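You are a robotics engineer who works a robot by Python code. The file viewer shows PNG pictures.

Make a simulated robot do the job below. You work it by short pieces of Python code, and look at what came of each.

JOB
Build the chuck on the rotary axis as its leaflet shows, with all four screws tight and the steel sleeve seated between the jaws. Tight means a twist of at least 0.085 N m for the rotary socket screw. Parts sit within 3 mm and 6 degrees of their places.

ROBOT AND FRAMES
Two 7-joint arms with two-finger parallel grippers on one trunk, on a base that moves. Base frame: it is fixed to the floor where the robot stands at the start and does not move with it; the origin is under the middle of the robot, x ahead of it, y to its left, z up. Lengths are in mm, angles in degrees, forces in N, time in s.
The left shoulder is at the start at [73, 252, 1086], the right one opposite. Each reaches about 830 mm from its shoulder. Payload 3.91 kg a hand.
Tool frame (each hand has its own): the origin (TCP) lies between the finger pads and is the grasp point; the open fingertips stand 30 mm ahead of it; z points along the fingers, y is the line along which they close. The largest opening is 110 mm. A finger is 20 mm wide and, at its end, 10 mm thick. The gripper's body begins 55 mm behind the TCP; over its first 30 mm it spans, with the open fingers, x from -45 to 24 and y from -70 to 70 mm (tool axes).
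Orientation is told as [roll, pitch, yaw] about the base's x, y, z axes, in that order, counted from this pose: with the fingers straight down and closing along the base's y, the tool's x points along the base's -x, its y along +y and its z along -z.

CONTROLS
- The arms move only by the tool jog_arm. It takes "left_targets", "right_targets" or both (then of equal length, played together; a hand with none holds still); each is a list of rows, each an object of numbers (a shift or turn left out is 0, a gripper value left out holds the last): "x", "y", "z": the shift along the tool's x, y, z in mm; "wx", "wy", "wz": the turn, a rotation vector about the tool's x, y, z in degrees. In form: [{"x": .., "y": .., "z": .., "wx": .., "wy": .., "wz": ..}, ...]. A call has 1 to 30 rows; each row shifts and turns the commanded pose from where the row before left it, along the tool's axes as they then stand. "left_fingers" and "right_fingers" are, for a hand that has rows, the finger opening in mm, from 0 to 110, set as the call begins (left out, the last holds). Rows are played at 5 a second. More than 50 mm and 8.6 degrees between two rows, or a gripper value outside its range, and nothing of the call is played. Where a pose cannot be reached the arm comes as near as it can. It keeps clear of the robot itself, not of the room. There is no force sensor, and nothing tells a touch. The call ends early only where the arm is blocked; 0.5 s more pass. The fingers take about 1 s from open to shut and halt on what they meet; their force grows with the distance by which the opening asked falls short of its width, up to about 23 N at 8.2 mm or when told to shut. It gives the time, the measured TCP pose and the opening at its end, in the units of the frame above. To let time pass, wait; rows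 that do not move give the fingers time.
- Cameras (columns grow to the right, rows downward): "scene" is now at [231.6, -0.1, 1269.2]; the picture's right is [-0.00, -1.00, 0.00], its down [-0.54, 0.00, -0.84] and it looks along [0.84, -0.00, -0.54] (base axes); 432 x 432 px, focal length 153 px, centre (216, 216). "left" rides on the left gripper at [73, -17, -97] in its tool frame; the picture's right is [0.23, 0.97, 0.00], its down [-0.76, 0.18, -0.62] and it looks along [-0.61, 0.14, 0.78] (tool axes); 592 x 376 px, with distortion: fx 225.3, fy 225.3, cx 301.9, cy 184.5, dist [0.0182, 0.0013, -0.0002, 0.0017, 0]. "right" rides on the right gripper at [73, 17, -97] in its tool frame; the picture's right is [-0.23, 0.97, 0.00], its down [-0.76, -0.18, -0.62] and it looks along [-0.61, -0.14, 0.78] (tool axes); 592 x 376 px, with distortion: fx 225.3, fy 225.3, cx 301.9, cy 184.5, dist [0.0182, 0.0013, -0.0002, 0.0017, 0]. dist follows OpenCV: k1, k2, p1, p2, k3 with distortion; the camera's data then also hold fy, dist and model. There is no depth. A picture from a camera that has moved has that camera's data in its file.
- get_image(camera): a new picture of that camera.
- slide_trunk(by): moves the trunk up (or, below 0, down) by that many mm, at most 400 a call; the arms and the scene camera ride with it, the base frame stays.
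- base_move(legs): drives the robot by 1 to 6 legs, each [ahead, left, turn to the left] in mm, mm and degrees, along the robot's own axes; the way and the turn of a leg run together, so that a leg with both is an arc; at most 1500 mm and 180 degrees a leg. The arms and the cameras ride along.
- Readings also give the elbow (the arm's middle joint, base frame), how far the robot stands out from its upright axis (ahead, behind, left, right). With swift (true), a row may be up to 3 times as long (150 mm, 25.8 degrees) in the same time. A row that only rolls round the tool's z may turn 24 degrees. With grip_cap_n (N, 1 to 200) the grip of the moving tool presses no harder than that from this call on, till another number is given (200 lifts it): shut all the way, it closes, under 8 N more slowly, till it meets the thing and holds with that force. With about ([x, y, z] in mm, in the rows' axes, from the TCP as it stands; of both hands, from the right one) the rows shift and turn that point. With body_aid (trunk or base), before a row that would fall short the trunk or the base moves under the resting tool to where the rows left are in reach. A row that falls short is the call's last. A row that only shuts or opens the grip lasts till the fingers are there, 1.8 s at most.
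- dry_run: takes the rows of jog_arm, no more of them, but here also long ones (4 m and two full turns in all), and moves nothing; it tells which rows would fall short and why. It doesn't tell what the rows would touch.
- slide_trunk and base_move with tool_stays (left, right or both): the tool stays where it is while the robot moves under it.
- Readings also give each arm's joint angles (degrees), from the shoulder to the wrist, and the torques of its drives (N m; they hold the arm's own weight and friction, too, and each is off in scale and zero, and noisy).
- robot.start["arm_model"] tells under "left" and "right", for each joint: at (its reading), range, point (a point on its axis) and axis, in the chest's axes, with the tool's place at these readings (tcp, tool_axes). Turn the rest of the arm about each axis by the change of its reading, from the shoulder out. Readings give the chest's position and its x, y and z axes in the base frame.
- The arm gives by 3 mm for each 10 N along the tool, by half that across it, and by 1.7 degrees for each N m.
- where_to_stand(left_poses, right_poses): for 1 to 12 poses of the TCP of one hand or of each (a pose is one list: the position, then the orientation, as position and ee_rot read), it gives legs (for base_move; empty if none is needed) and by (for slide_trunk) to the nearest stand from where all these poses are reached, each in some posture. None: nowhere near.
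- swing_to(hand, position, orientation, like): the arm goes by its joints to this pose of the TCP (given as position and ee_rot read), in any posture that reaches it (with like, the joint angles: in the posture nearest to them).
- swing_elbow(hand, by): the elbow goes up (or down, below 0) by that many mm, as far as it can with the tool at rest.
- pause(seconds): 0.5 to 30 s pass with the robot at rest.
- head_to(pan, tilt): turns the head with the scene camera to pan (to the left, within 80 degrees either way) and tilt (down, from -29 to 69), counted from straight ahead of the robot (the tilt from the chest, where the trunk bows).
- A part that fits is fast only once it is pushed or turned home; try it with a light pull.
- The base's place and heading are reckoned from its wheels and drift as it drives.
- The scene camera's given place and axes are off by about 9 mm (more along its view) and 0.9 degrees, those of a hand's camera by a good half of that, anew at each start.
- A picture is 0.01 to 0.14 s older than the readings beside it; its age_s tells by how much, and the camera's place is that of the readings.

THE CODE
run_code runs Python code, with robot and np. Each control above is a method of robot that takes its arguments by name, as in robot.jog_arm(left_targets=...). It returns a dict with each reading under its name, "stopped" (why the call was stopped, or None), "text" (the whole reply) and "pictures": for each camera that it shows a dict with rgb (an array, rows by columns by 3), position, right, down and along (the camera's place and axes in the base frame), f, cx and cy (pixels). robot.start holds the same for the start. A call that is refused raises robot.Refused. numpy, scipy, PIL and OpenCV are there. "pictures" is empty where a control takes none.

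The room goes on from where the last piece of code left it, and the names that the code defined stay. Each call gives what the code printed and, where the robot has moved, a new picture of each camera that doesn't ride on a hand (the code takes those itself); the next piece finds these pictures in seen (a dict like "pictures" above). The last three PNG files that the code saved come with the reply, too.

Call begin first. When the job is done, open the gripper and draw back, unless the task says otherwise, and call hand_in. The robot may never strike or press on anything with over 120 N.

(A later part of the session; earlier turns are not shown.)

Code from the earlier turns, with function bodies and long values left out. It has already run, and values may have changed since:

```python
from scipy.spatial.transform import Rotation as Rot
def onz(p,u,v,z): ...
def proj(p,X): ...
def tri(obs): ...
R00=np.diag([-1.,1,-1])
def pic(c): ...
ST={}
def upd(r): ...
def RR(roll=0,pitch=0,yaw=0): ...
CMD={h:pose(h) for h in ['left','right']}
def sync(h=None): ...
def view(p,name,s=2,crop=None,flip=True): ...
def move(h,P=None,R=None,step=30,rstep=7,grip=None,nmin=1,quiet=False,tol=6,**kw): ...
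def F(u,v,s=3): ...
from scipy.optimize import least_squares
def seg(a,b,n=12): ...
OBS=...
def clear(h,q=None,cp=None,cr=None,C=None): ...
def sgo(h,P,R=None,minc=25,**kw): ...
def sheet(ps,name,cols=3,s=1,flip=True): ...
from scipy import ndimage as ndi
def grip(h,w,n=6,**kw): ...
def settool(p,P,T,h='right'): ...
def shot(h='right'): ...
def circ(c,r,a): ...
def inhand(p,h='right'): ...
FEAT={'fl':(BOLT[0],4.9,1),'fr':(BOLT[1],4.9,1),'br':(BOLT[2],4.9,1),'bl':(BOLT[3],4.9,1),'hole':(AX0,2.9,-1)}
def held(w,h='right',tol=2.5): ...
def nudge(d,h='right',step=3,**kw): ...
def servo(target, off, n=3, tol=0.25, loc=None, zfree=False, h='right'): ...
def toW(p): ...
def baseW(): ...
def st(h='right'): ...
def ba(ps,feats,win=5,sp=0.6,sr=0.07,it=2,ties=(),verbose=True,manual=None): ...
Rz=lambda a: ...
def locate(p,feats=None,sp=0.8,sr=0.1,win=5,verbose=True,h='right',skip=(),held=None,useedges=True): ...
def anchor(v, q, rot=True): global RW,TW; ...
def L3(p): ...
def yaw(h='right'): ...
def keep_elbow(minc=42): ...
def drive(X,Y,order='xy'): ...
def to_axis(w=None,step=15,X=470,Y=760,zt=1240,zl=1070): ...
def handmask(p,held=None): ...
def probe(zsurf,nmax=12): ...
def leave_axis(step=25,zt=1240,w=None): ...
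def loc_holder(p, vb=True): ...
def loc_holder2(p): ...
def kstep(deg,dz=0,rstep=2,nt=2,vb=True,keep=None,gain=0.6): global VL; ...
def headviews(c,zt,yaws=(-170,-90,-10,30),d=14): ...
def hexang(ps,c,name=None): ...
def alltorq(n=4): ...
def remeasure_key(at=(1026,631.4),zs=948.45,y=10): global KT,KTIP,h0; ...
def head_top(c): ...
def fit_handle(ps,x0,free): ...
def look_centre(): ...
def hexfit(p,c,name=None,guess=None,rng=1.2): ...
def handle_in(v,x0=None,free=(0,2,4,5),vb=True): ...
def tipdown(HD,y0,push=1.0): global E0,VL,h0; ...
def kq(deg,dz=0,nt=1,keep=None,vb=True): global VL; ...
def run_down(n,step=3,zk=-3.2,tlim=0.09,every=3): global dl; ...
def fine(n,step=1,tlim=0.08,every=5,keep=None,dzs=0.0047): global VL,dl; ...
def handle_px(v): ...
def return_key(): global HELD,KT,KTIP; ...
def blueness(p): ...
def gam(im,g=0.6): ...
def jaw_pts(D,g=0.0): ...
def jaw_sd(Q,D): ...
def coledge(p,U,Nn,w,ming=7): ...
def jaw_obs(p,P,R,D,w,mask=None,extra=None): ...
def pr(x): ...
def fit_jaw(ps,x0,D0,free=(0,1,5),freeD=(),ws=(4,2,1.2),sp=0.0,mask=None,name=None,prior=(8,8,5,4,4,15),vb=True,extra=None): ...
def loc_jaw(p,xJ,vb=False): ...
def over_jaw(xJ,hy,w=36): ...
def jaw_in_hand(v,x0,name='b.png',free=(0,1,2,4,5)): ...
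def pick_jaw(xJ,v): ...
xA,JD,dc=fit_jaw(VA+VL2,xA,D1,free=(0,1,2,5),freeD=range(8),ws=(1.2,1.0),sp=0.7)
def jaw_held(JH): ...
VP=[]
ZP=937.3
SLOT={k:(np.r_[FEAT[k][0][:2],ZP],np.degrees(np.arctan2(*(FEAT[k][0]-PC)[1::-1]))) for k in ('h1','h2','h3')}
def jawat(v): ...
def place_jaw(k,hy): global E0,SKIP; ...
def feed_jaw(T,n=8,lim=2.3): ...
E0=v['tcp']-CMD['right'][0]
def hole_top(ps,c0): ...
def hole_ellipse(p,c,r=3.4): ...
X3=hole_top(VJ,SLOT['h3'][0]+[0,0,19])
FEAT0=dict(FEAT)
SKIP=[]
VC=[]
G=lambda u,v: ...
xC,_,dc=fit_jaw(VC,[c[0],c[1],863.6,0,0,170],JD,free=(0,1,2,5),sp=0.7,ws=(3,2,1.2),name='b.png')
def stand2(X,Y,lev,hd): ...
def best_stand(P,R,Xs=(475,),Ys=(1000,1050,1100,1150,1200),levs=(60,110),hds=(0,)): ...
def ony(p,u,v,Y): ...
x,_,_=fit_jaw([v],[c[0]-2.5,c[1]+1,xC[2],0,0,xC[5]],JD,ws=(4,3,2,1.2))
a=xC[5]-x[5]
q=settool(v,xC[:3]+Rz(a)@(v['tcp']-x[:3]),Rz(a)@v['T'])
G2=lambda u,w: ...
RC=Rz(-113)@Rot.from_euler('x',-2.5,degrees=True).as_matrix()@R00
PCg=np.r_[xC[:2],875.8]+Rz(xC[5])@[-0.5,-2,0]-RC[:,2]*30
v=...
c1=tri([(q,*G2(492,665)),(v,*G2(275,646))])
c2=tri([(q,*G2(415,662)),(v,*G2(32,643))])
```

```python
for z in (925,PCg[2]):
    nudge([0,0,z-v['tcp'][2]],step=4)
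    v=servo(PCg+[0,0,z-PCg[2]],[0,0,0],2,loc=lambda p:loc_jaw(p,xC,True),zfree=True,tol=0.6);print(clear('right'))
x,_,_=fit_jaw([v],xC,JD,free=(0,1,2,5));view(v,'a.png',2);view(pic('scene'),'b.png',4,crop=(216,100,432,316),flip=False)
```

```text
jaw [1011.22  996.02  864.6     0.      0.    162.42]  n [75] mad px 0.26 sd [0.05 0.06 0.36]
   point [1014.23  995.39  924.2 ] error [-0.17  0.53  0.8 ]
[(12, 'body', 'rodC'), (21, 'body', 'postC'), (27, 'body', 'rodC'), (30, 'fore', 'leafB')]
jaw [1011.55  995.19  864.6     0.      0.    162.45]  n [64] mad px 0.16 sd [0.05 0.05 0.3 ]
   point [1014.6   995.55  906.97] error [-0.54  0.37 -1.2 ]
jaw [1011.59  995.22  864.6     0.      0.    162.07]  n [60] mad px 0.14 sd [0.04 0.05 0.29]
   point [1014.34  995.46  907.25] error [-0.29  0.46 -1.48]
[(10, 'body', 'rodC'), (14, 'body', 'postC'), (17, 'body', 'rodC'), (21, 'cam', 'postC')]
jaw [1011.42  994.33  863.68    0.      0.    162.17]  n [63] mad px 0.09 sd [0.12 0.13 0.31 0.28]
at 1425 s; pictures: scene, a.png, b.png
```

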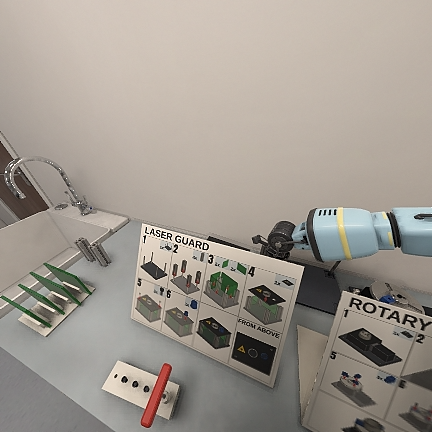

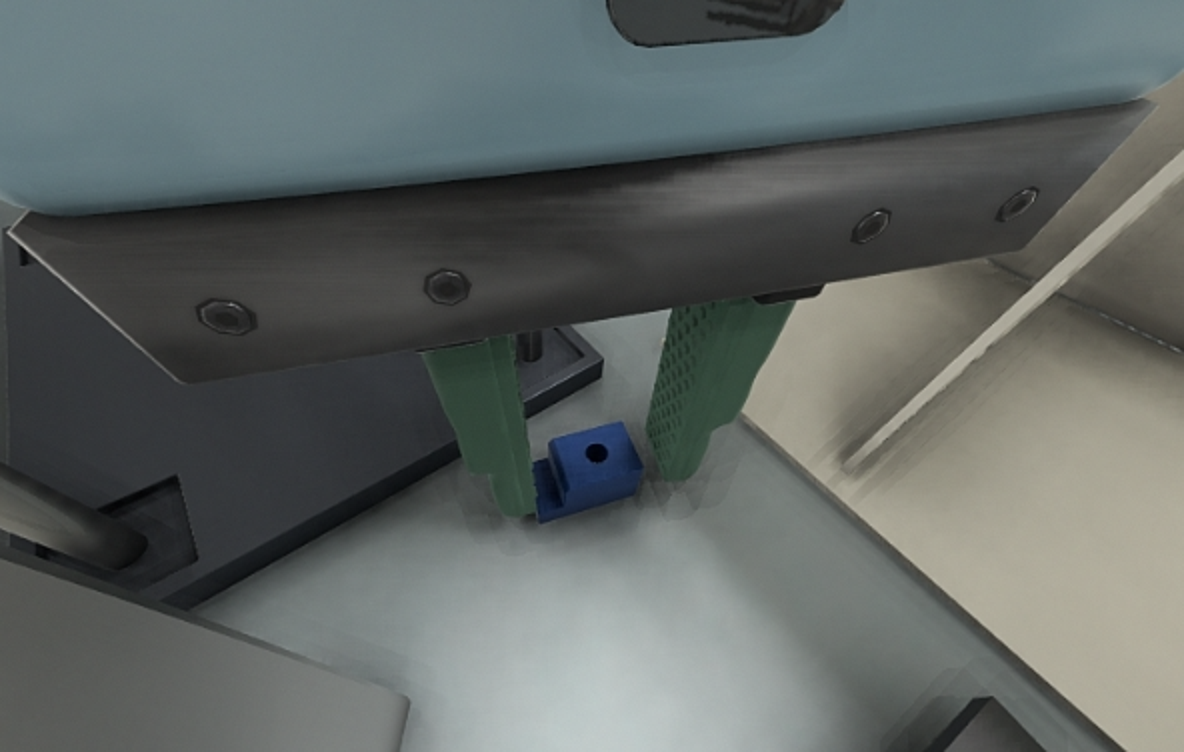

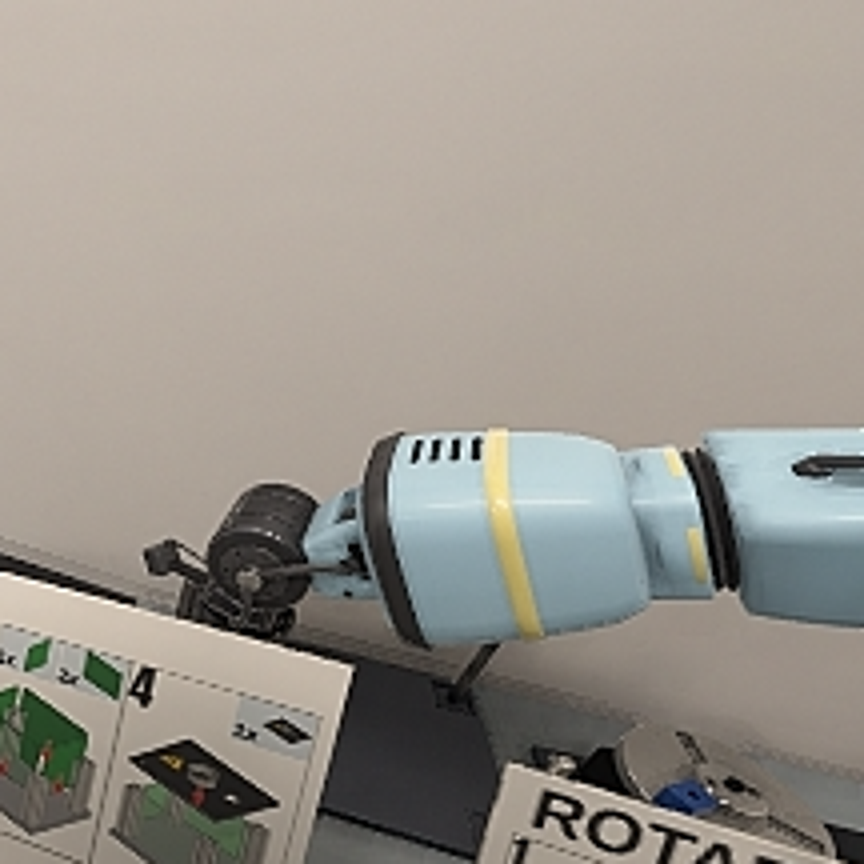

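```python
nudge([0,0,-2.0],step=1);v=shot();x,_,_=fit_jaw([v],x,JD,free=(0,1,2,5));rel=(x[:3]-v['tcp'])@v['T']@R00;print(rel)
print(grip('right',0,8));w=ST['right_grip_width']
nudge([0,0,10],step=2);held(w,tol=1);u=shot()
JH=jaw_in_hand(u,[rel[0],-0.5,rel[2],0,0,-90],'b.png',free=(0,1,2,3,4,5));view(u,'a.png',2)
```

```text
jaw [1010.35  994.88  863.33    0.      0.    162.54]  n [60] mad px 0.1 sd [0.12 0.14 0.32 0.25]
[  1.99   0.5  -41.59]
24.2
jaw [  1.46   0.13 -41.15  -0.19   2.14 -90.48]  n [38] mad px 0.18 sd [0.27 0.2  0.49 0.53 0.66 0.62]
at 1429 s; pictures: scene, b.png, a.png
```

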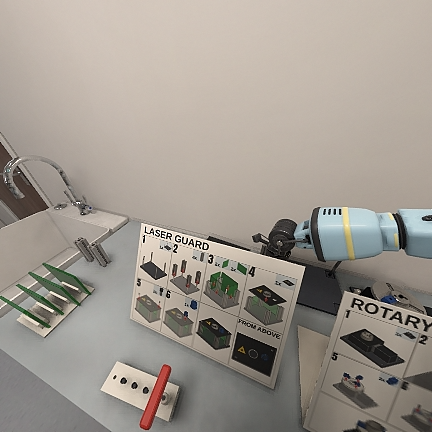

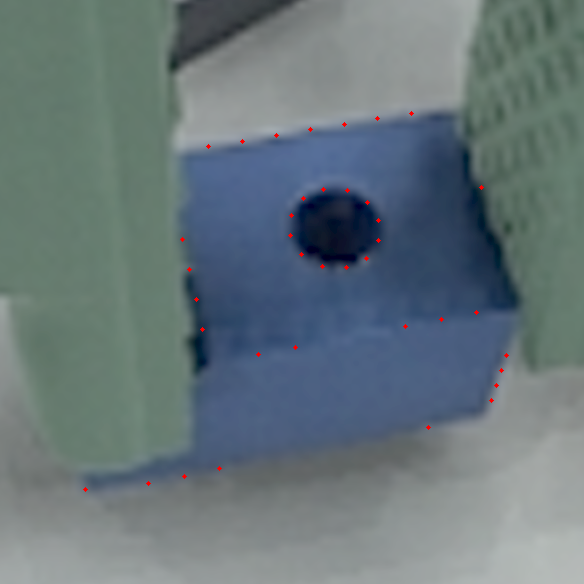

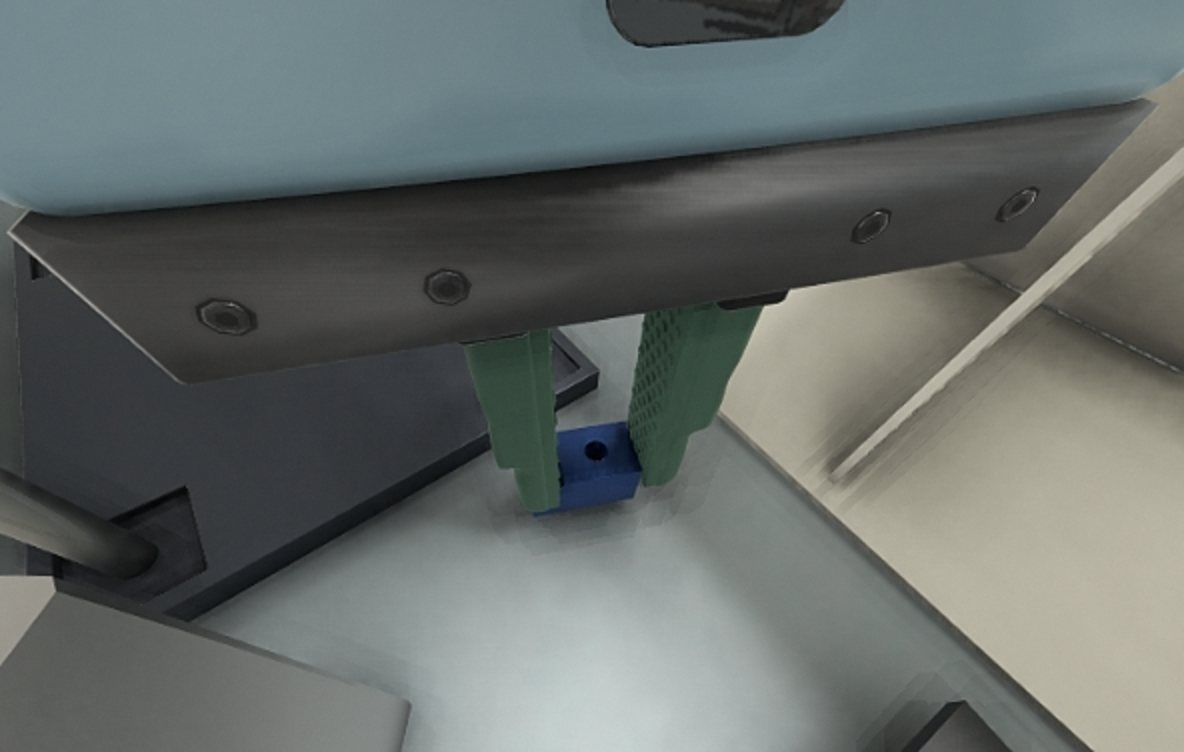

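```python
for dz in (20,30,50):
    nudge([0,0,dz],step=6);held(w,tol=1)
keep_elbow();sgo('right',[1030,998,1100],RR(0,0,-113),quiet=True,step=12,minc=15);held(w,tol=1)
sgo('right',[1025,1010,1240],RR(0,0,-105),quiet=True,step=15,minc=15);held(w,tol=1)
sgo('right',[990,1020,1245],RR(0,0,0),quiet=True,step=15,rstep=6,minc=15);held(w,tol=1)
b,h=baseW();r=upd(robot.base_move(legs=[[0,0,float(-h)]]));print(r['stopped'],baseW());sync();held(w,tol=1)
HELD=jaw_held(JH);v=to_axis(w=w,zt=1245,zl=1060)
u=shot();print(jaw_in_hand(u,JH,'b.png',free=(0,1,2,3,4,5)));view(v,'a.png',2)
```

```text
None (array([ 477.45, 1000.56]), np.float64(0.0817843436272625))
base [469.15 758.3 ] -0.02
locate [] edges [3, 10, 11, 25, 13] corr [35.52 -2.13 -5.15 -0.49  6.95  2.09] sd [2.55 1.76 0.69] maxres 0.0 tcp [1063.23  587.3  1056.19] tcp-cmd [35.23 -2.7  -3.81]
locate [] edges [3, 10, 11, 25, 15] corr [-0.01 -0.06  0.2  -0.   -0.01 -0.06] sd [0.85 0.67 0.48] maxres 0.0 tcp [1063.22  587.24 1056.39] tcp-cmd [35.22 -2.76 -3.61]
anchored by [35.52 -2.19  0.  ] 2.03
  elbow [ 837.32  398.93 1352.3 ] q [139.3, 20.8, -132.2, 81.1, -54.9, 68.2, -137.2] [(49, 'wrist', 'wall'), (51, 'body', 'wall'), (53, 'neck', 'wall')]
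jaw [  1.22   0.02 -40.52   0.71   1.44 -90.6 ]  n [44] mad px 0.14 sd [0.19 0.16 0.41 0.34 0.57 0.47]
[  1.22   0.02 -40.52   0.71   1.44 -90.6 ]
at 1455 s; pictures: scene, b.png, a.png
```

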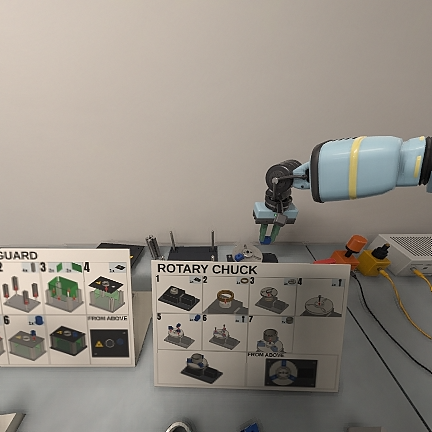

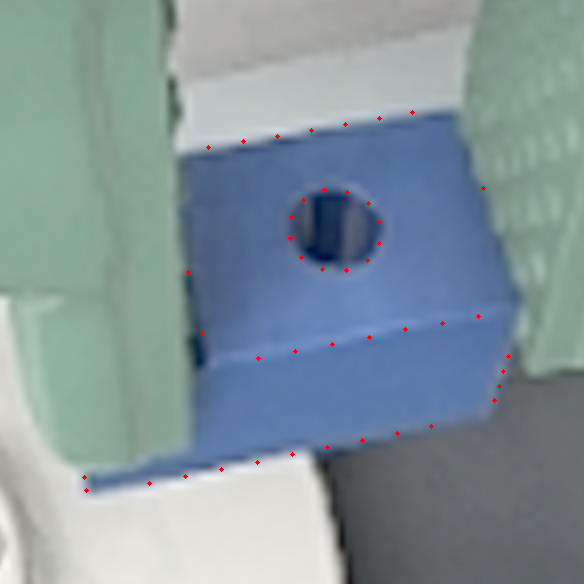

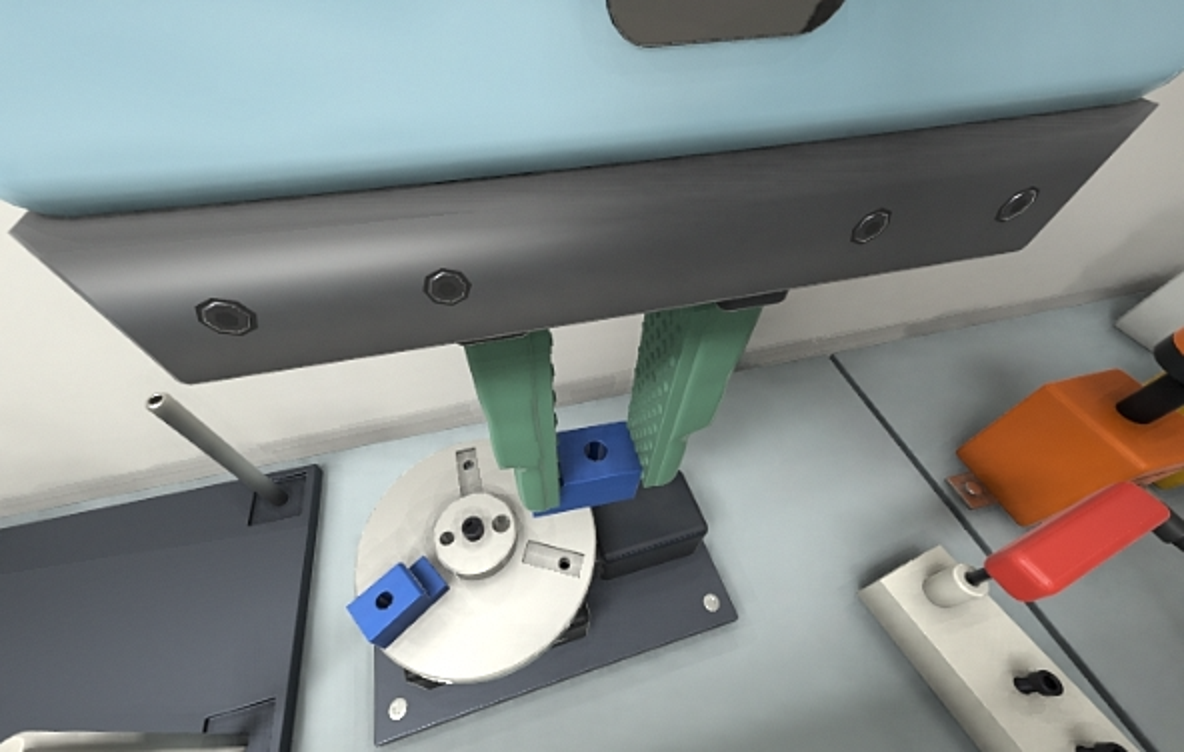

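```python
def coarse(p,pts):
    mk=lambda x:settool(p,p['tcp']+[x[0],x[1],0],Rz(x[2])@p['T'])
    s=least_squares(lambda x:np.concatenate([proj(mk(x),FEAT0[k][0])[0]-uv for k,uv in pts.items()]),np.zeros(3));print(s.x,np.abs(s.fun).max());return mk(s.x)
p=shot();q=coarse(p,{k:np.array(G2(*uv)) for k,uv in dict(fl=(397,708),fr=(711,602),S=(446,538),L=(500,523),h2=(564,563),h1=(468,464)).items()})
q=locate(q,sp=2,sr=0.2,win=3);anchor(p,q);sync('right');st();print(baseW());q=locate(shot(),sp=2,sr=0.2,win=3)
```

```text
[-51.55  -4.78  -2.89] 1.1131306577060514
locate ['fl', 'fr', 'L', 'S', 'h1', 'h2'] edges [28, 8, 8, 28, 27] corr [ 3.04  0.45  0.88  0.11 -0.14 -0.2 ] sd [0.24 0.26 0.25] maxres 0.19 tcp [1015.85  582.82 1064.82] tcp-cmd [-47.64  -5.     4.82]
anchored by [-48.51  -4.33   0.  ] -3.09
  elbow [ 778.98  407.13 1352.3 ] q [139.3, 20.8, -132.2, 81.1, -54.9, 68.2, -137.2] [(59, 'cam', 'leafA'), (73, 'cable', 'leafA'), (98, 'wrist', 'wall')]
(array([459.3, 762.1]), np.float64(-1.0785511776318977))
locate ['fl', 'fr', 'L', 'S', 'h1', 'h2'] edges [28, 8, 8, 28, 27] corr [ 0.02  0.03  0.84  0.1  -0.14 -0.02] sd [0.24 0.25 0.25] maxres 0.19 tcp [1015.87  582.85 1064.78] tcp-cmd [-0.29  0.01  0.58]
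at 1455 s; pictures: none, as the robot has not moved
```

```python
def rough(p,rng=30):
    g=ndi.gaussian_filter(p['rgb'].astype('f4').mean(2),0.8);m=handmask(p,HELD);best=None;a=np.radians(np.arange(0,360,45))
    for dx in np.arange(-rng,rng+1,1.5):
        for dy in np.arange(-rng,rng+1,1.5):
            q=dict(p,position=p['position']+[dx,dy,0]);sc=0
            for n,(X,r,sg) in FEAT.items():
                U=proj(q,np.r_[[X],circ(X,r*1.7,a)]).round().astype(int)
                if U.min()<0 or U[:,0].max()>591 or U[:,1].max()>375 or m[U[0,1],U[0,0]]: continue
                I=g[U[:,1],U[:,0]]*sg;sc+=np.clip(I[0]-I[1:].max(),-5,50)
            if best is None or sc>best[0]: best=(sc,dx,dy)
    print('rough',best);return settool(p,p['tcp']+[best[1],best[2],0],p['T'])
def to_axis(w=None,step=15,X=475,Y=760,zt=1240,zl=1070):
    chk=(lambda:held(w)) if w is not None else (lambda:None)
    b,_=baseW();P,R=CMD['right']
    sgo('right',[P[0],P[1],max(P[2],1060)],step=step,quiet=True,minc=10);chk()
    sgo('right',[b[0]+455,b[1]-170,zt],RR(0,0,-10),step=step,rstep=6,quiet=True);chk()
    drive(X,Y,'yx');chk()
    sgo('right',[1005,600,zt-25],RR(0,0,-10),step=step,quiet=True);chk()
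    upd(robot.swing_elbow(hand='right',by=30))
    sgo('right',[1028,590,zl],RR(0,0,0),step=step,quiet=True);chk()
    v=shot();q=locate(rough(v),sp=3,sr=0.4,win=5);v2=locate(settool(v,q['tcp'],q['T']),sp=2,sr=0.2,win=3)
    if v2['nfeat']<2 or np.linalg.norm(v2['tcp']-v['tcp'])>30: raise RuntimeError('not located')
    anchor(v,v2);upd(robot.swing_elbow(hand='right',by=60));st();return v2
_=rough(shot())
def place_jaw(k,hy):
    global SKIP,E0
    T,a=SLOT[k];SKIP=list(set(SKIP)|{k});R=RR(0,0,hy)
    sgo('right',T+[0,0,30]-R@R00@JH[:3],R,quiet=True,step=10,minc=10);keep_elbow()
    v=servo(T+[0,0,12],JH[:3],2,loc=L3);dy=Rot.from_matrix(v['T']@R.T).as_rotvec(degrees=True);print('tilt/yaw err',dy,v['sd'])
    move('right',None,Rot.from_rotvec(-dy,degrees=True).as_matrix()@R,quiet=True)
    v=servo(T+[0,0,5],JH[:3],6,loc=L3,tol=0.25);E0=v['tcp']-CMD['right'][0]
    return feed_jaw(T,11)
JH=jaw_in_hand(u,[2,0,-42.5,0,0,-90],None,free=(0,1));HELD=jaw_held(JH)
v=place_jaw('h2',SLOT['h2'][1]+90);view(v,'a.png',3)
```

```text
rough (np.float32(291.28094), np.float64(1.5), np.float64(1.5))
jaw [  2.07  -0.71 -42.5    0.     0.   -90.  ]  n [47] mad px 0.29 sd [0.06 0.08]
   point [1016.08  594.13  964.72] error [  1.7   -0.55 -15.42]
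   point [1017.25  593.44  949.72] error [ 0.52  0.14 -0.42]
tilt/yaw err [-0.09  0.29  0.21] [0.15 0.11 0.14 0.05 0.07 0.05]
   point [1017.26  593.29  949.5 ] error [ 0.51  0.29 -7.2 ]
   point [1018.54  593.92  942.3 ] error [-0.77 -0.34 -0.  ]
   point [1017.58  594.15  942.18] error [ 0.2  -0.57  0.12]
   point [1017.63  594.04  942.19] error [ 0.15 -0.46  0.11]
   point [1016.89  592.49  942.06] error [0.89 1.09 0.24]
   point [1016.91  593.4   943.02] error [ 0.87  0.18 -0.72]
jaw [ 0.41 -0.17  4.63] lag [ 0.97 -0.09 -0.19] 24.1 (44, 'fore', 'leafA')
jaw [ 0.29 -0.11  3.46] lag [ 1.04 -0.11 -0.45] 24.1 (44, 'fore', 'leafA')
jaw [ 0.34 -0.16  2.37] lag [ 1.25 -0.22 -0.64] 24.1 (43, 'fore', 'leafA')
jaw [ 0.36 -0.18  2.38] lag [ 1.42 -0.31  0.27] 24.1 (43, 'fore', 'leafA')
jaw [ 0.35 -0.19  1.29] lag [ 1.58 -0.4   0.07] 24.1 (43, 'fore', 'leafA')
jaw [ 0.03 -0.53  0.73] lag [ 1.34 -0.8   0.4 ] 24.1 (42, 'fore', 'leafA')
jaw [ 0.09 -0.47 -0.41] lag [ 1.52 -0.95  0.17] 24.1 (41, 'fore', 'leafA')
jaw [ 0.07 -0.4  -0.4 ] lag [ 1.55 -1.08  1.08] 24.1 (41, 'fore', 'leafA')
jaw [ 0.12 -0.37 -0.54] lag [ 1.65 -1.18  1.84] 24.1 (42, 'fore', 'leafA')
jaw [ 0.09 -0.3  -0.61] lag [ 1.68 -1.23  2.66] 24.1 (41, 'fore', 'leafA')
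at 1465 s; pictures: scene, a.png
```

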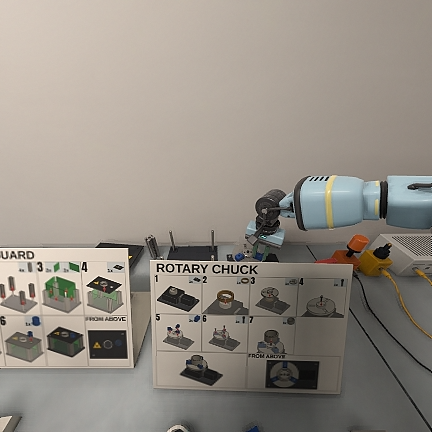

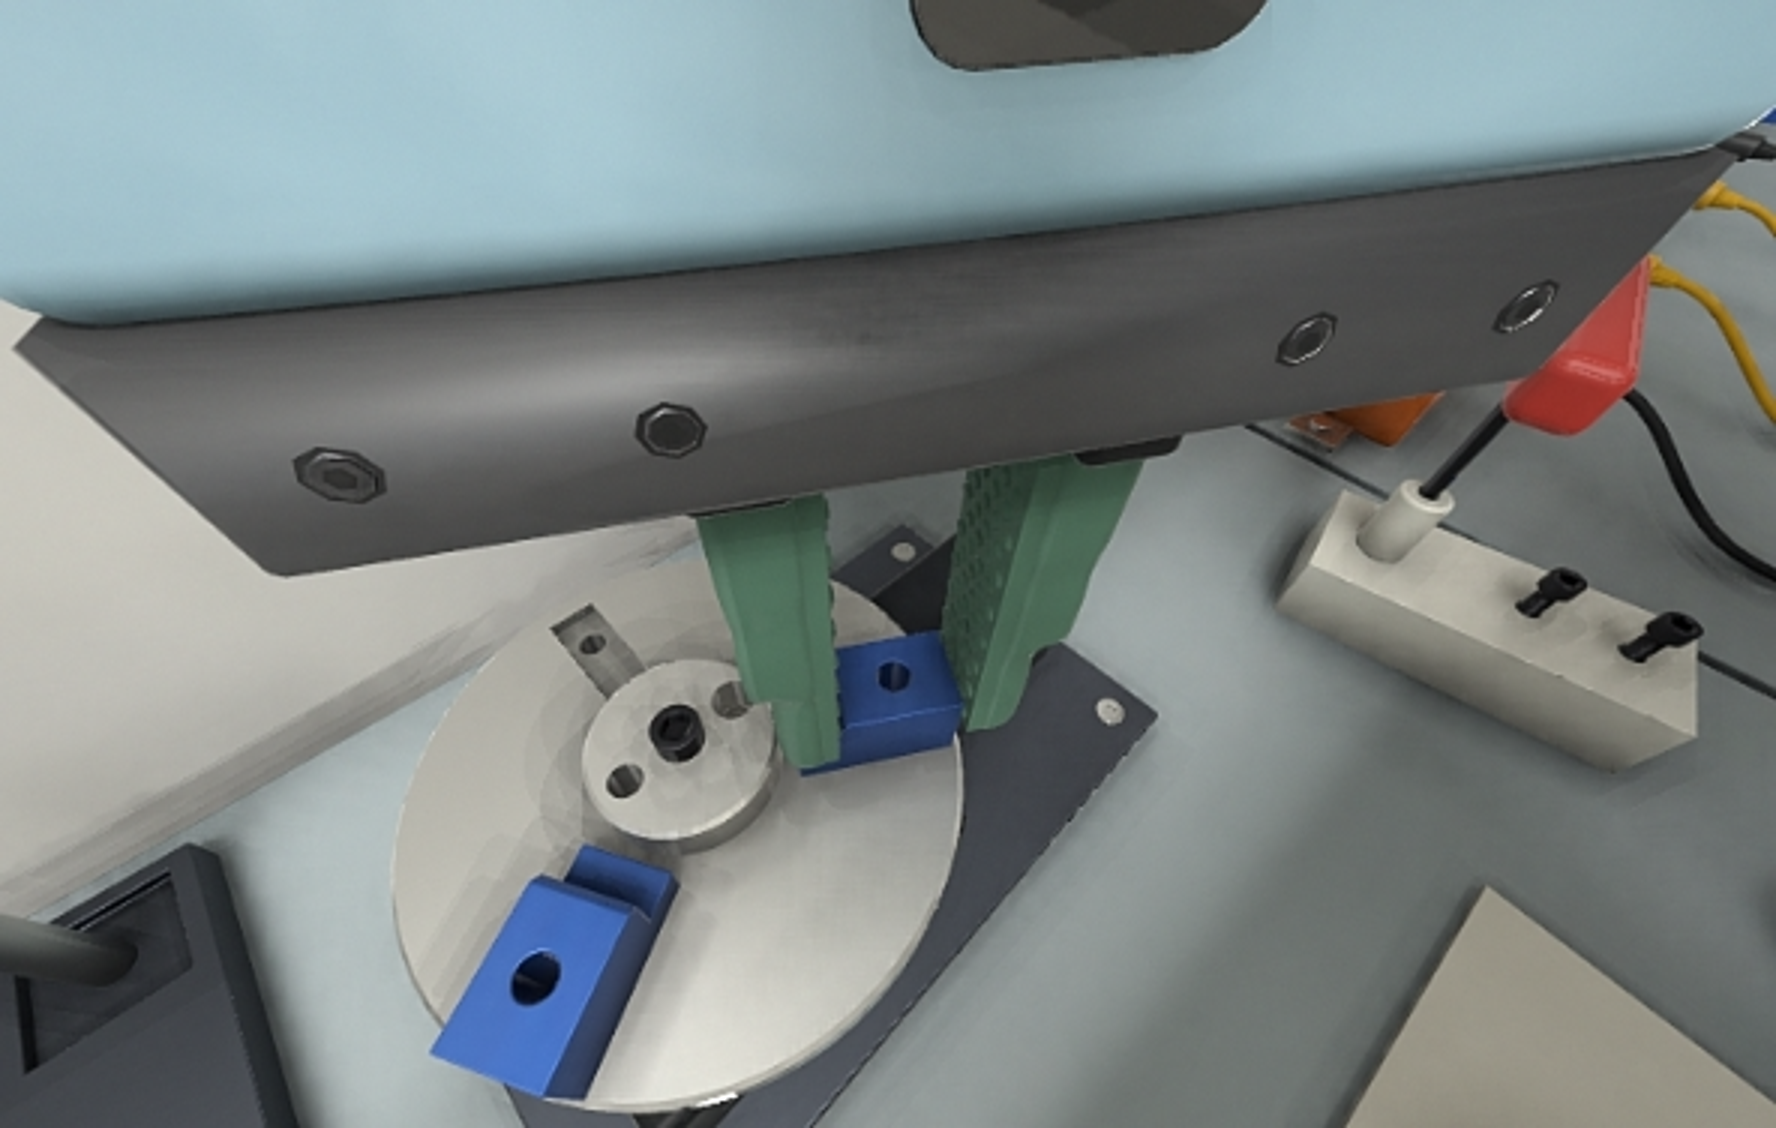

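```python
nudge([0.8,-0.6,2.2],step=1);print(grip('right',28.5));HELD=None
nudge([0,0,8],step=2);nudge([0,0,30],step=8);keep_elbow();FEAT.pop('h2');VJ=[L3(shot())]
for P,y in (([1068,590,1010],0),([1030,600,1010],-90),([1010,570,1015],-150)):
    sgo('right',P,RR(0,0,y),quiet=True,step=15,minc=15);keep_elbow();VJ.append(L3(shot()))
X2=hole_top(VJ,SLOT['h2'][0]+[0,0,18.6]);print(X2-SLOT['h2'][0]);X3b=hole_top(VJ[:3],X3)
x2,_,dc=fit_jaw(VJ,[*SLOT['h2'][0],0,0,SLOT['h2'][1]],JD,free=range(6));sheet(VJ,'a.png',2,s=1.5)
```

```text
28.7
   [1017.69  594.08  955.9 ] 3.32
   [1017.65  593.95  955.9 ] 3.45
   [1017.42  593.84  955.9 ] 3.31
   [1017.51  594.02  955.9 ] 3.47
hole top [1017.58  594.04  956.2 ] [0.13 0.06 0.11 0.05]
[-0.19  0.46 18.9 ]
   [1015.65  668.05  955.92] 3.34
   [1015.54  668.    955.92] 3.45
   [1015.46  668.09  955.92] 3.52
hole top [1015.54  668.02  956.1 ] [0.06 0.08 0.08]
jaw [1017.8   594.31  937.59    0.13    1.04 -118.47]  n [75, 70, 71, 81] mad px 0.19 sd [0.04 0.05 0.08 0.17 0.19 0.14]
at 1478 s; pictures: scene, a.png
```

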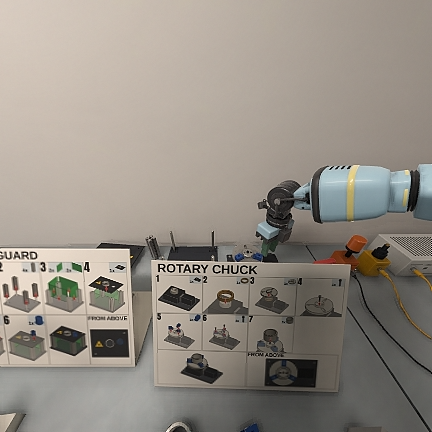

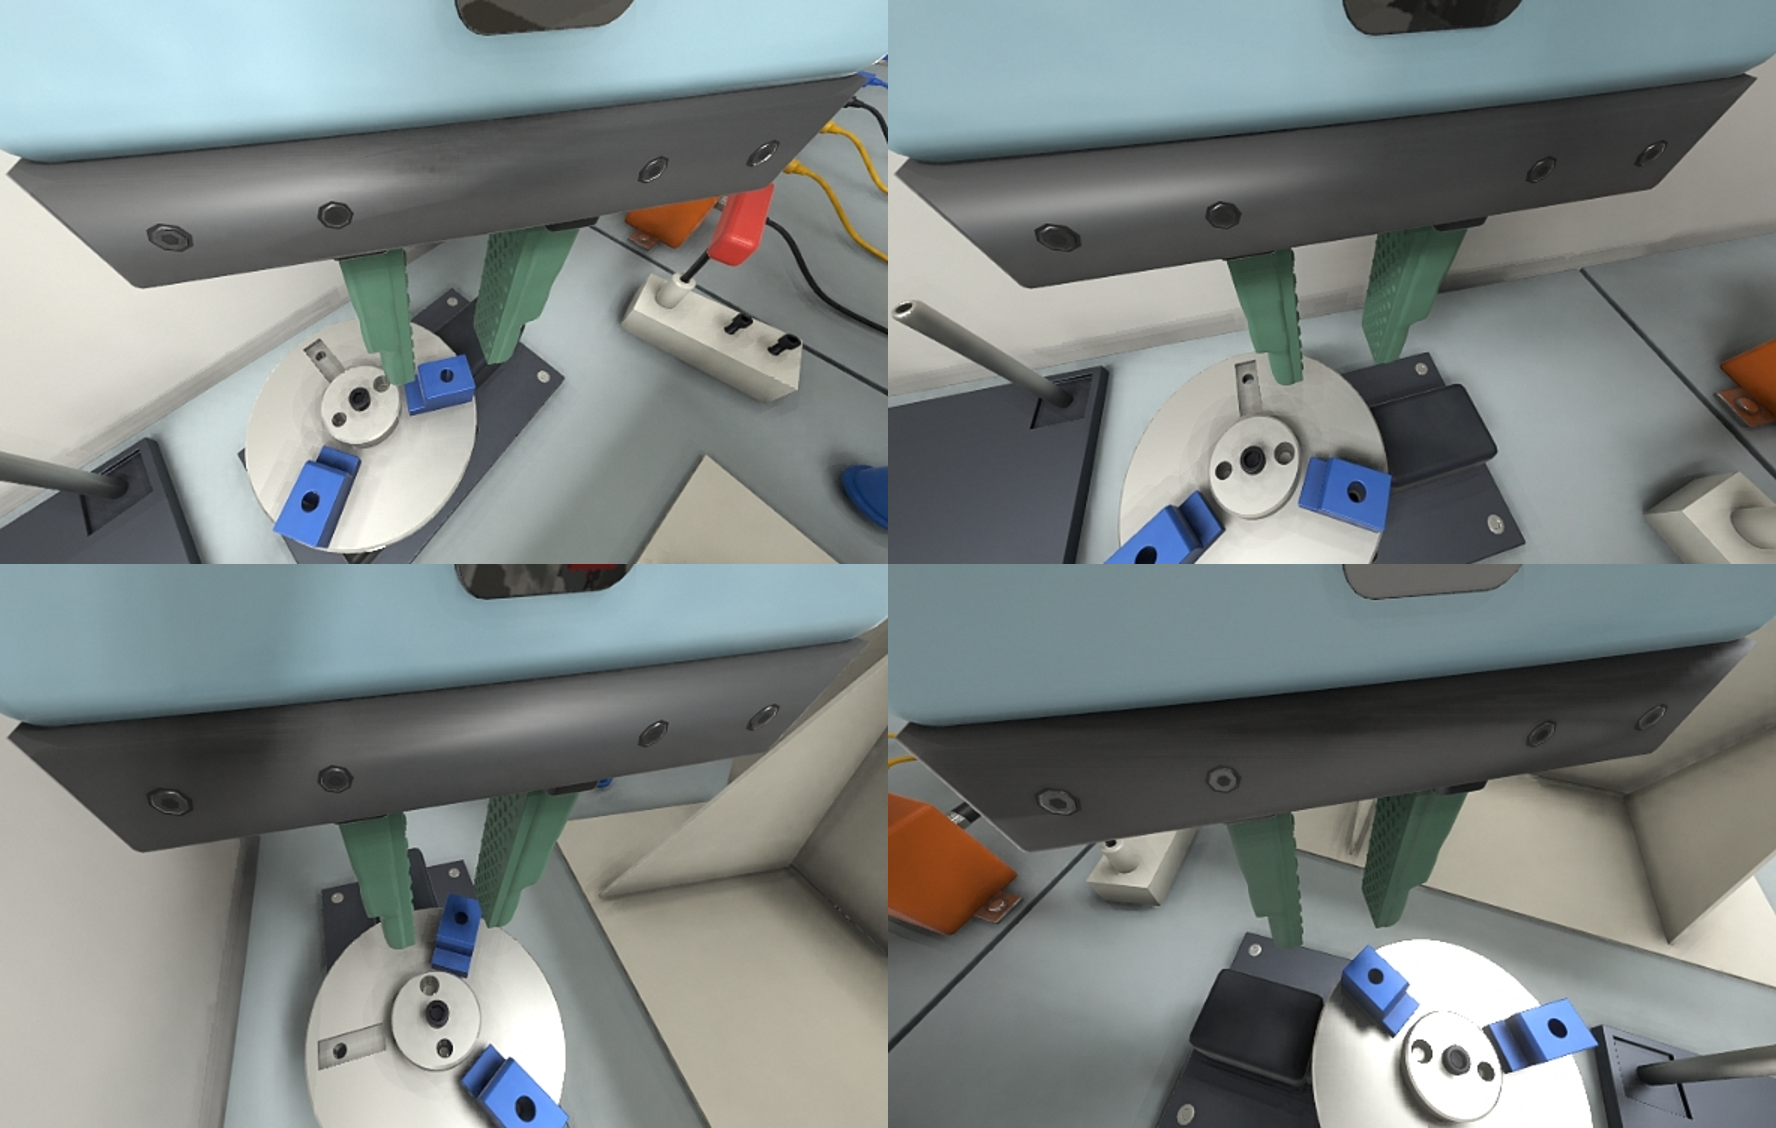

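```python
fe={k:FEAT[k] for k in ('fl','fr','br','bl','L','S','h1')}
res,cur=ba(VJ+VP,fe,win=3,sp=0.3,sr=0.07,ties=[('fl','fr','br','bl'),('L','S')])
print({k:(res[k]-FEAT[k][0]) for k in res})
leave_axis(25,1240);drive(265,860,'xy')
sgo('right',[665,690,1000],RR(0,0,-40),quiet=True);v=shot();view(v,'a.png',2)
```

```text
fl [988.42 687.54 871.11] views []
fr [994.32 512.77 871.11] views [0, 1, 2, 3, 4, 6]
br [1089.58  515.63  871.11] views [0, 1, 2, 3, 4, 5, 7]
bl [1083.85  690.59  871.11] views [8]
L [1038.3   618.78  948.67] views [1, 3, 4, 5, 6]
S [1037.75  643.52  948.65] views [0, 1, 2, 3, 4, 5, 6, 7, 8]
h1 [1080.67  632.64  935.21] views [0, 1, 2, 4, 6, 7, 8]
rms px 0.15479769720156475
{'fl': array([ 0.  ,  0.  , -0.05]), 'fr': array([-0.04,  0.03, -0.05]), 'br': array([-0.01, -0.12, -0.05]), 'bl': array([ 0.27, -0.06, -0.05]), 'L': array([-0.09,  0.21,  0.22]), 'S': array([-0.  , -0.04,  0.21]), 'h1': array([-0.28,  0.28,  0.95])}
base [264.59 855.66] 0.32
at 1490 s; pictures: scene, a.png
```

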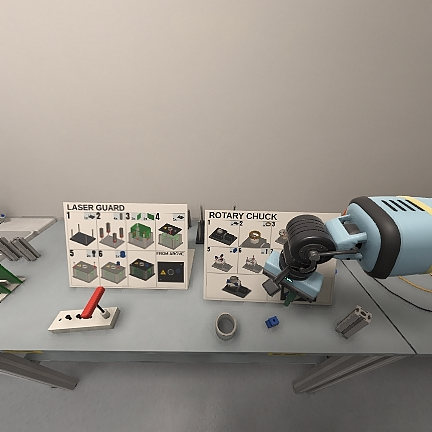

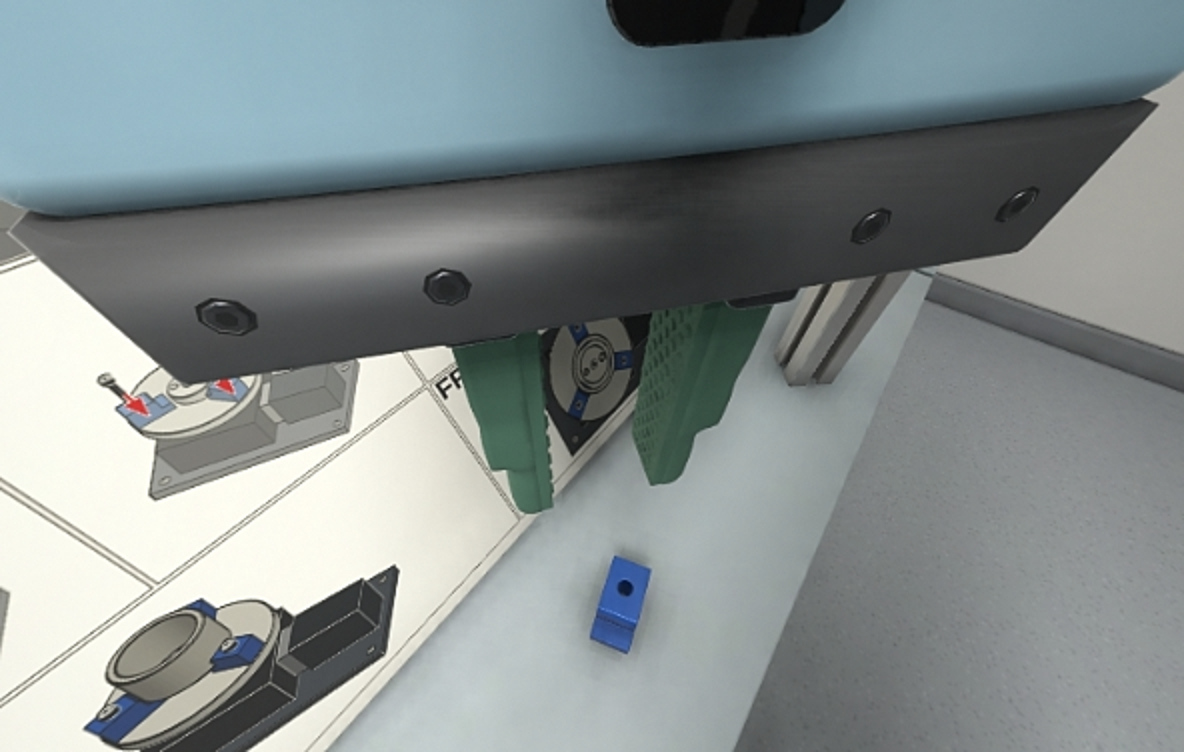

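```python
for k in ('L','S'): FEAT[k]=(np.r_[res[k][:2],948.5],*FEAT[k][1:])
FEAT['h1']=(np.array([1080.85,632.7,934.6]),2.8,-1);SLOT['h1']=(np.array([1080.85,632.75,ZP]),1.7)
c=onz(v,*G2(625,588),882);e=onz(v,*G2(608,647),868);a=np.degrees(np.arctan2(*(c-e)[1::-1]));print(c,a)
VB=[v];sgo('right',np.r_[c[:2],950]+Rz(-100)@[10,0,0],RR(0,0,-110),quiet=True,minc=15);VB.append(shot())
xB,_,dc=fit_jaw(VB,[c[0],c[1],863.6,0,0,a],JD,free=(0,1,5),sp=0.7,ws=(4,3,2,1.2),name='b.png')
v=over_jaw(xB,xB[5]);view(v,'a.png',2);print(clear('right'))
```

```text
[645.92 688.24 882.  ] -73.26285583534357
jaw [646.02 689.07 863.6    0.     0.   -73.19]  n [71, 91] mad px 0.19 sd [0.51 0.51 0.2 ]
jaw [646.09 688.72 863.6    0.     0.   -74.04]  n [85] mad px 0.15 sd [0.05 0.05 0.24]
   point [645.6  688.61 938.  ] error [  0.27   0.94 -12.4 ]
jaw [645.91 688.79 863.6    0.     0.   -73.79]  n [85] mad px 0.18 sd [0.04 0.04 0.23]
   point [645.99 688.63 926.63] error [-0.12  0.92 -1.03]
jaw [646.68 689.87 863.6    0.     0.   -73.76]  n [89] mad px 0.18 sd [0.04 0.04 0.2 ]
   point [645.74 688.59 897.05] error [0.13 0.95 0.85]
jaw [645.58 689.77 863.6    0.     0.   -73.82]  n [88] mad px 0.18 sd [0.04 0.04 0.19]
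   point [645.68 689.79 897.23] error [ 0.19 -0.24  0.67]
jaw [645.97 688.87 863.6    0.     0.   -73.8 ]  n [89] mad px 0.12 sd [0.03 0.04 0.19]
   point [646.63 690.12 898.84] error [-0.76 -0.57 -0.94]
[646.63 690.12 898.84] [646.46 691.19 898.5 ]
[(38, 'body', 'leafA'), (50, 'body', 'leafA'), (51, 'body', 'leafA'), (88, 'neck', 'leafA')]
at 1498 s; pictures: scene, b.png, a.png
```

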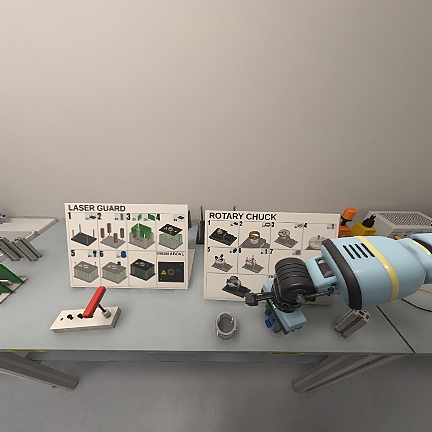

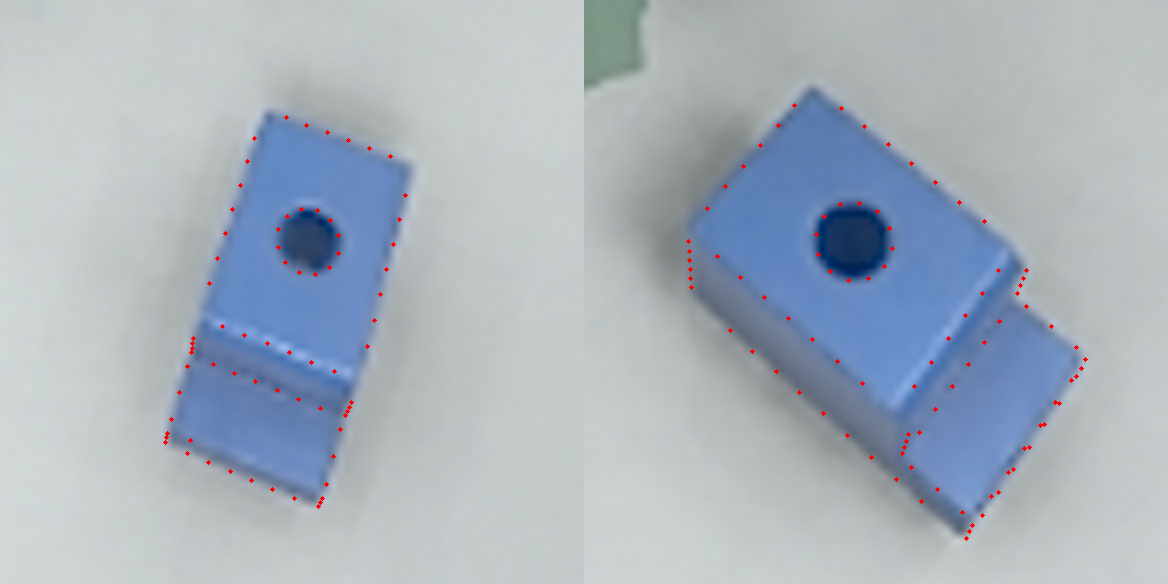

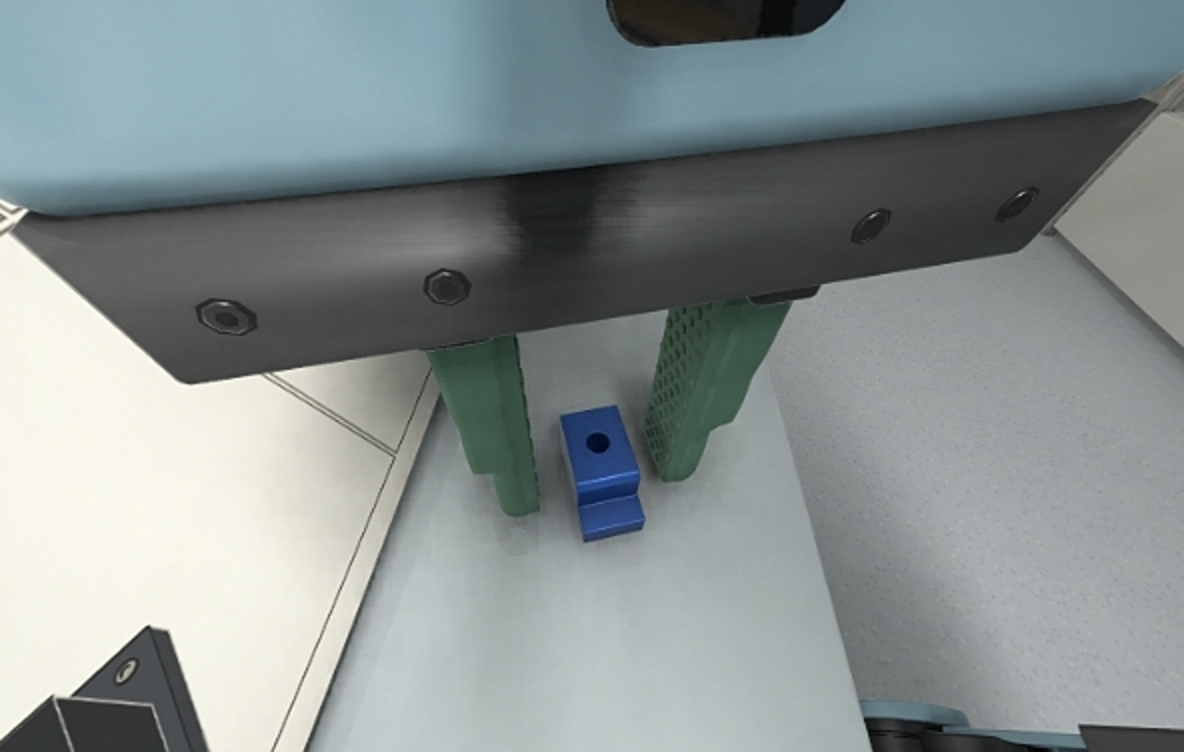

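```python
v=loc_jaw(shot(),xB,True);print(v['tcp'],CMD['right'][0],yaw(),ST['right_grip_width'],ST.get('time_s'));view(v,'a.png',2)
```

```text
jaw [645.97 688.88 863.6    0.     0.   -73.77]  n [89] mad px 0.13 sd [0.03 0.04 0.19]
[646.63 690.11 898.84] [646.46 691.19 898.5 ] -73.18887304680108 36.2 1497.8
at 1498 s; pictures: a.png
```

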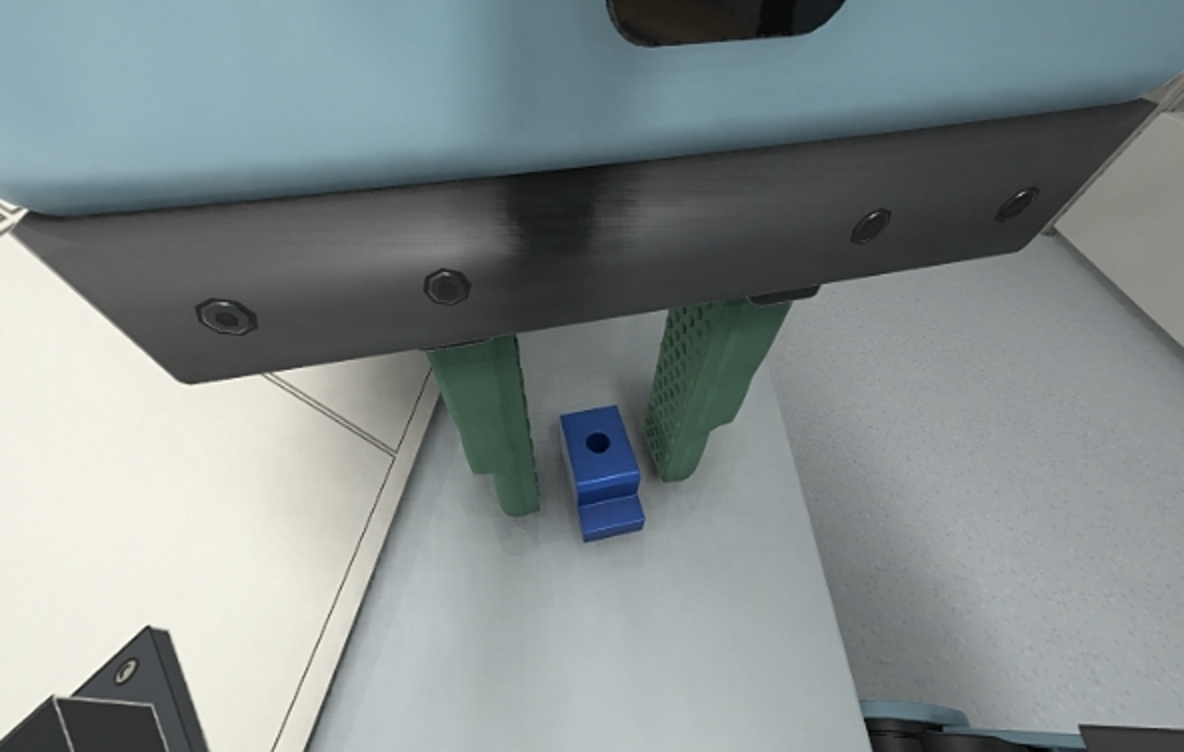

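```python
JH,u=pick_jaw(xB,v);w=ST['right_grip_width'];HELD=jaw_held(JH)
v=to_axis(w=w,zt=1245,zl=1060);u=shot()
print(jaw_in_hand(u,JH,'b.png',free=(0,1,2)));view(v,'a.png',2)
```

```text
17.7
jaw [  0.86  -0.17 -36.47   0.     1.89   0.1 ]  n [72] mad px 0.15 sd [0.14 0.09 0.33 0.37 0.26]
base [474.58 761.61] 0.62
rough (np.float32(184.90866), np.float64(-4.5), np.float64(-1.5))
locate ['fl', 'fr', 'S', 'h1'] edges [26, 6, 12, 27, 27] corr [ 1.85 -0.49  1.06  0.07 -0.1  -0.21] sd [0.32 0.23 0.22] maxres 0.28 tcp [1026.04  589.1  1060.91] tcp-cmd [-1.96 -0.9   0.91]
locate ['fl', 'fr', 'S', 'h1'] edges [26, 6, 12, 27, 27] corr [ 0.01 -0.    0.01 -0.    0.    0.  ] sd [0.29 0.22 0.22] maxres 0.29 tcp [1026.05  589.1  1060.92] tcp-cmd [-1.95 -0.9   0.92]
anchored by [-2.64 -1.99  0.  ] -0.2
  elbow [ 794.51  411.51 1359.9 ] q [140.5, 20.7, -135.4, 83.3, -53.0, 65.9, -137.6] [(68, 'cam', 'leafA'), (81, 'cable', 'leafA'), (88, 'wrist', 'wall')]
jaw [  0.59  -0.11 -36.07   0.     1.89   0.1 ]  n [65] mad px 0.18 sd [0.15 0.08 0.33]
[  0.59  -0.11 -36.07   0.     1.89   0.1 ]
at 1518 s; pictures: scene, b.png, a.png
```

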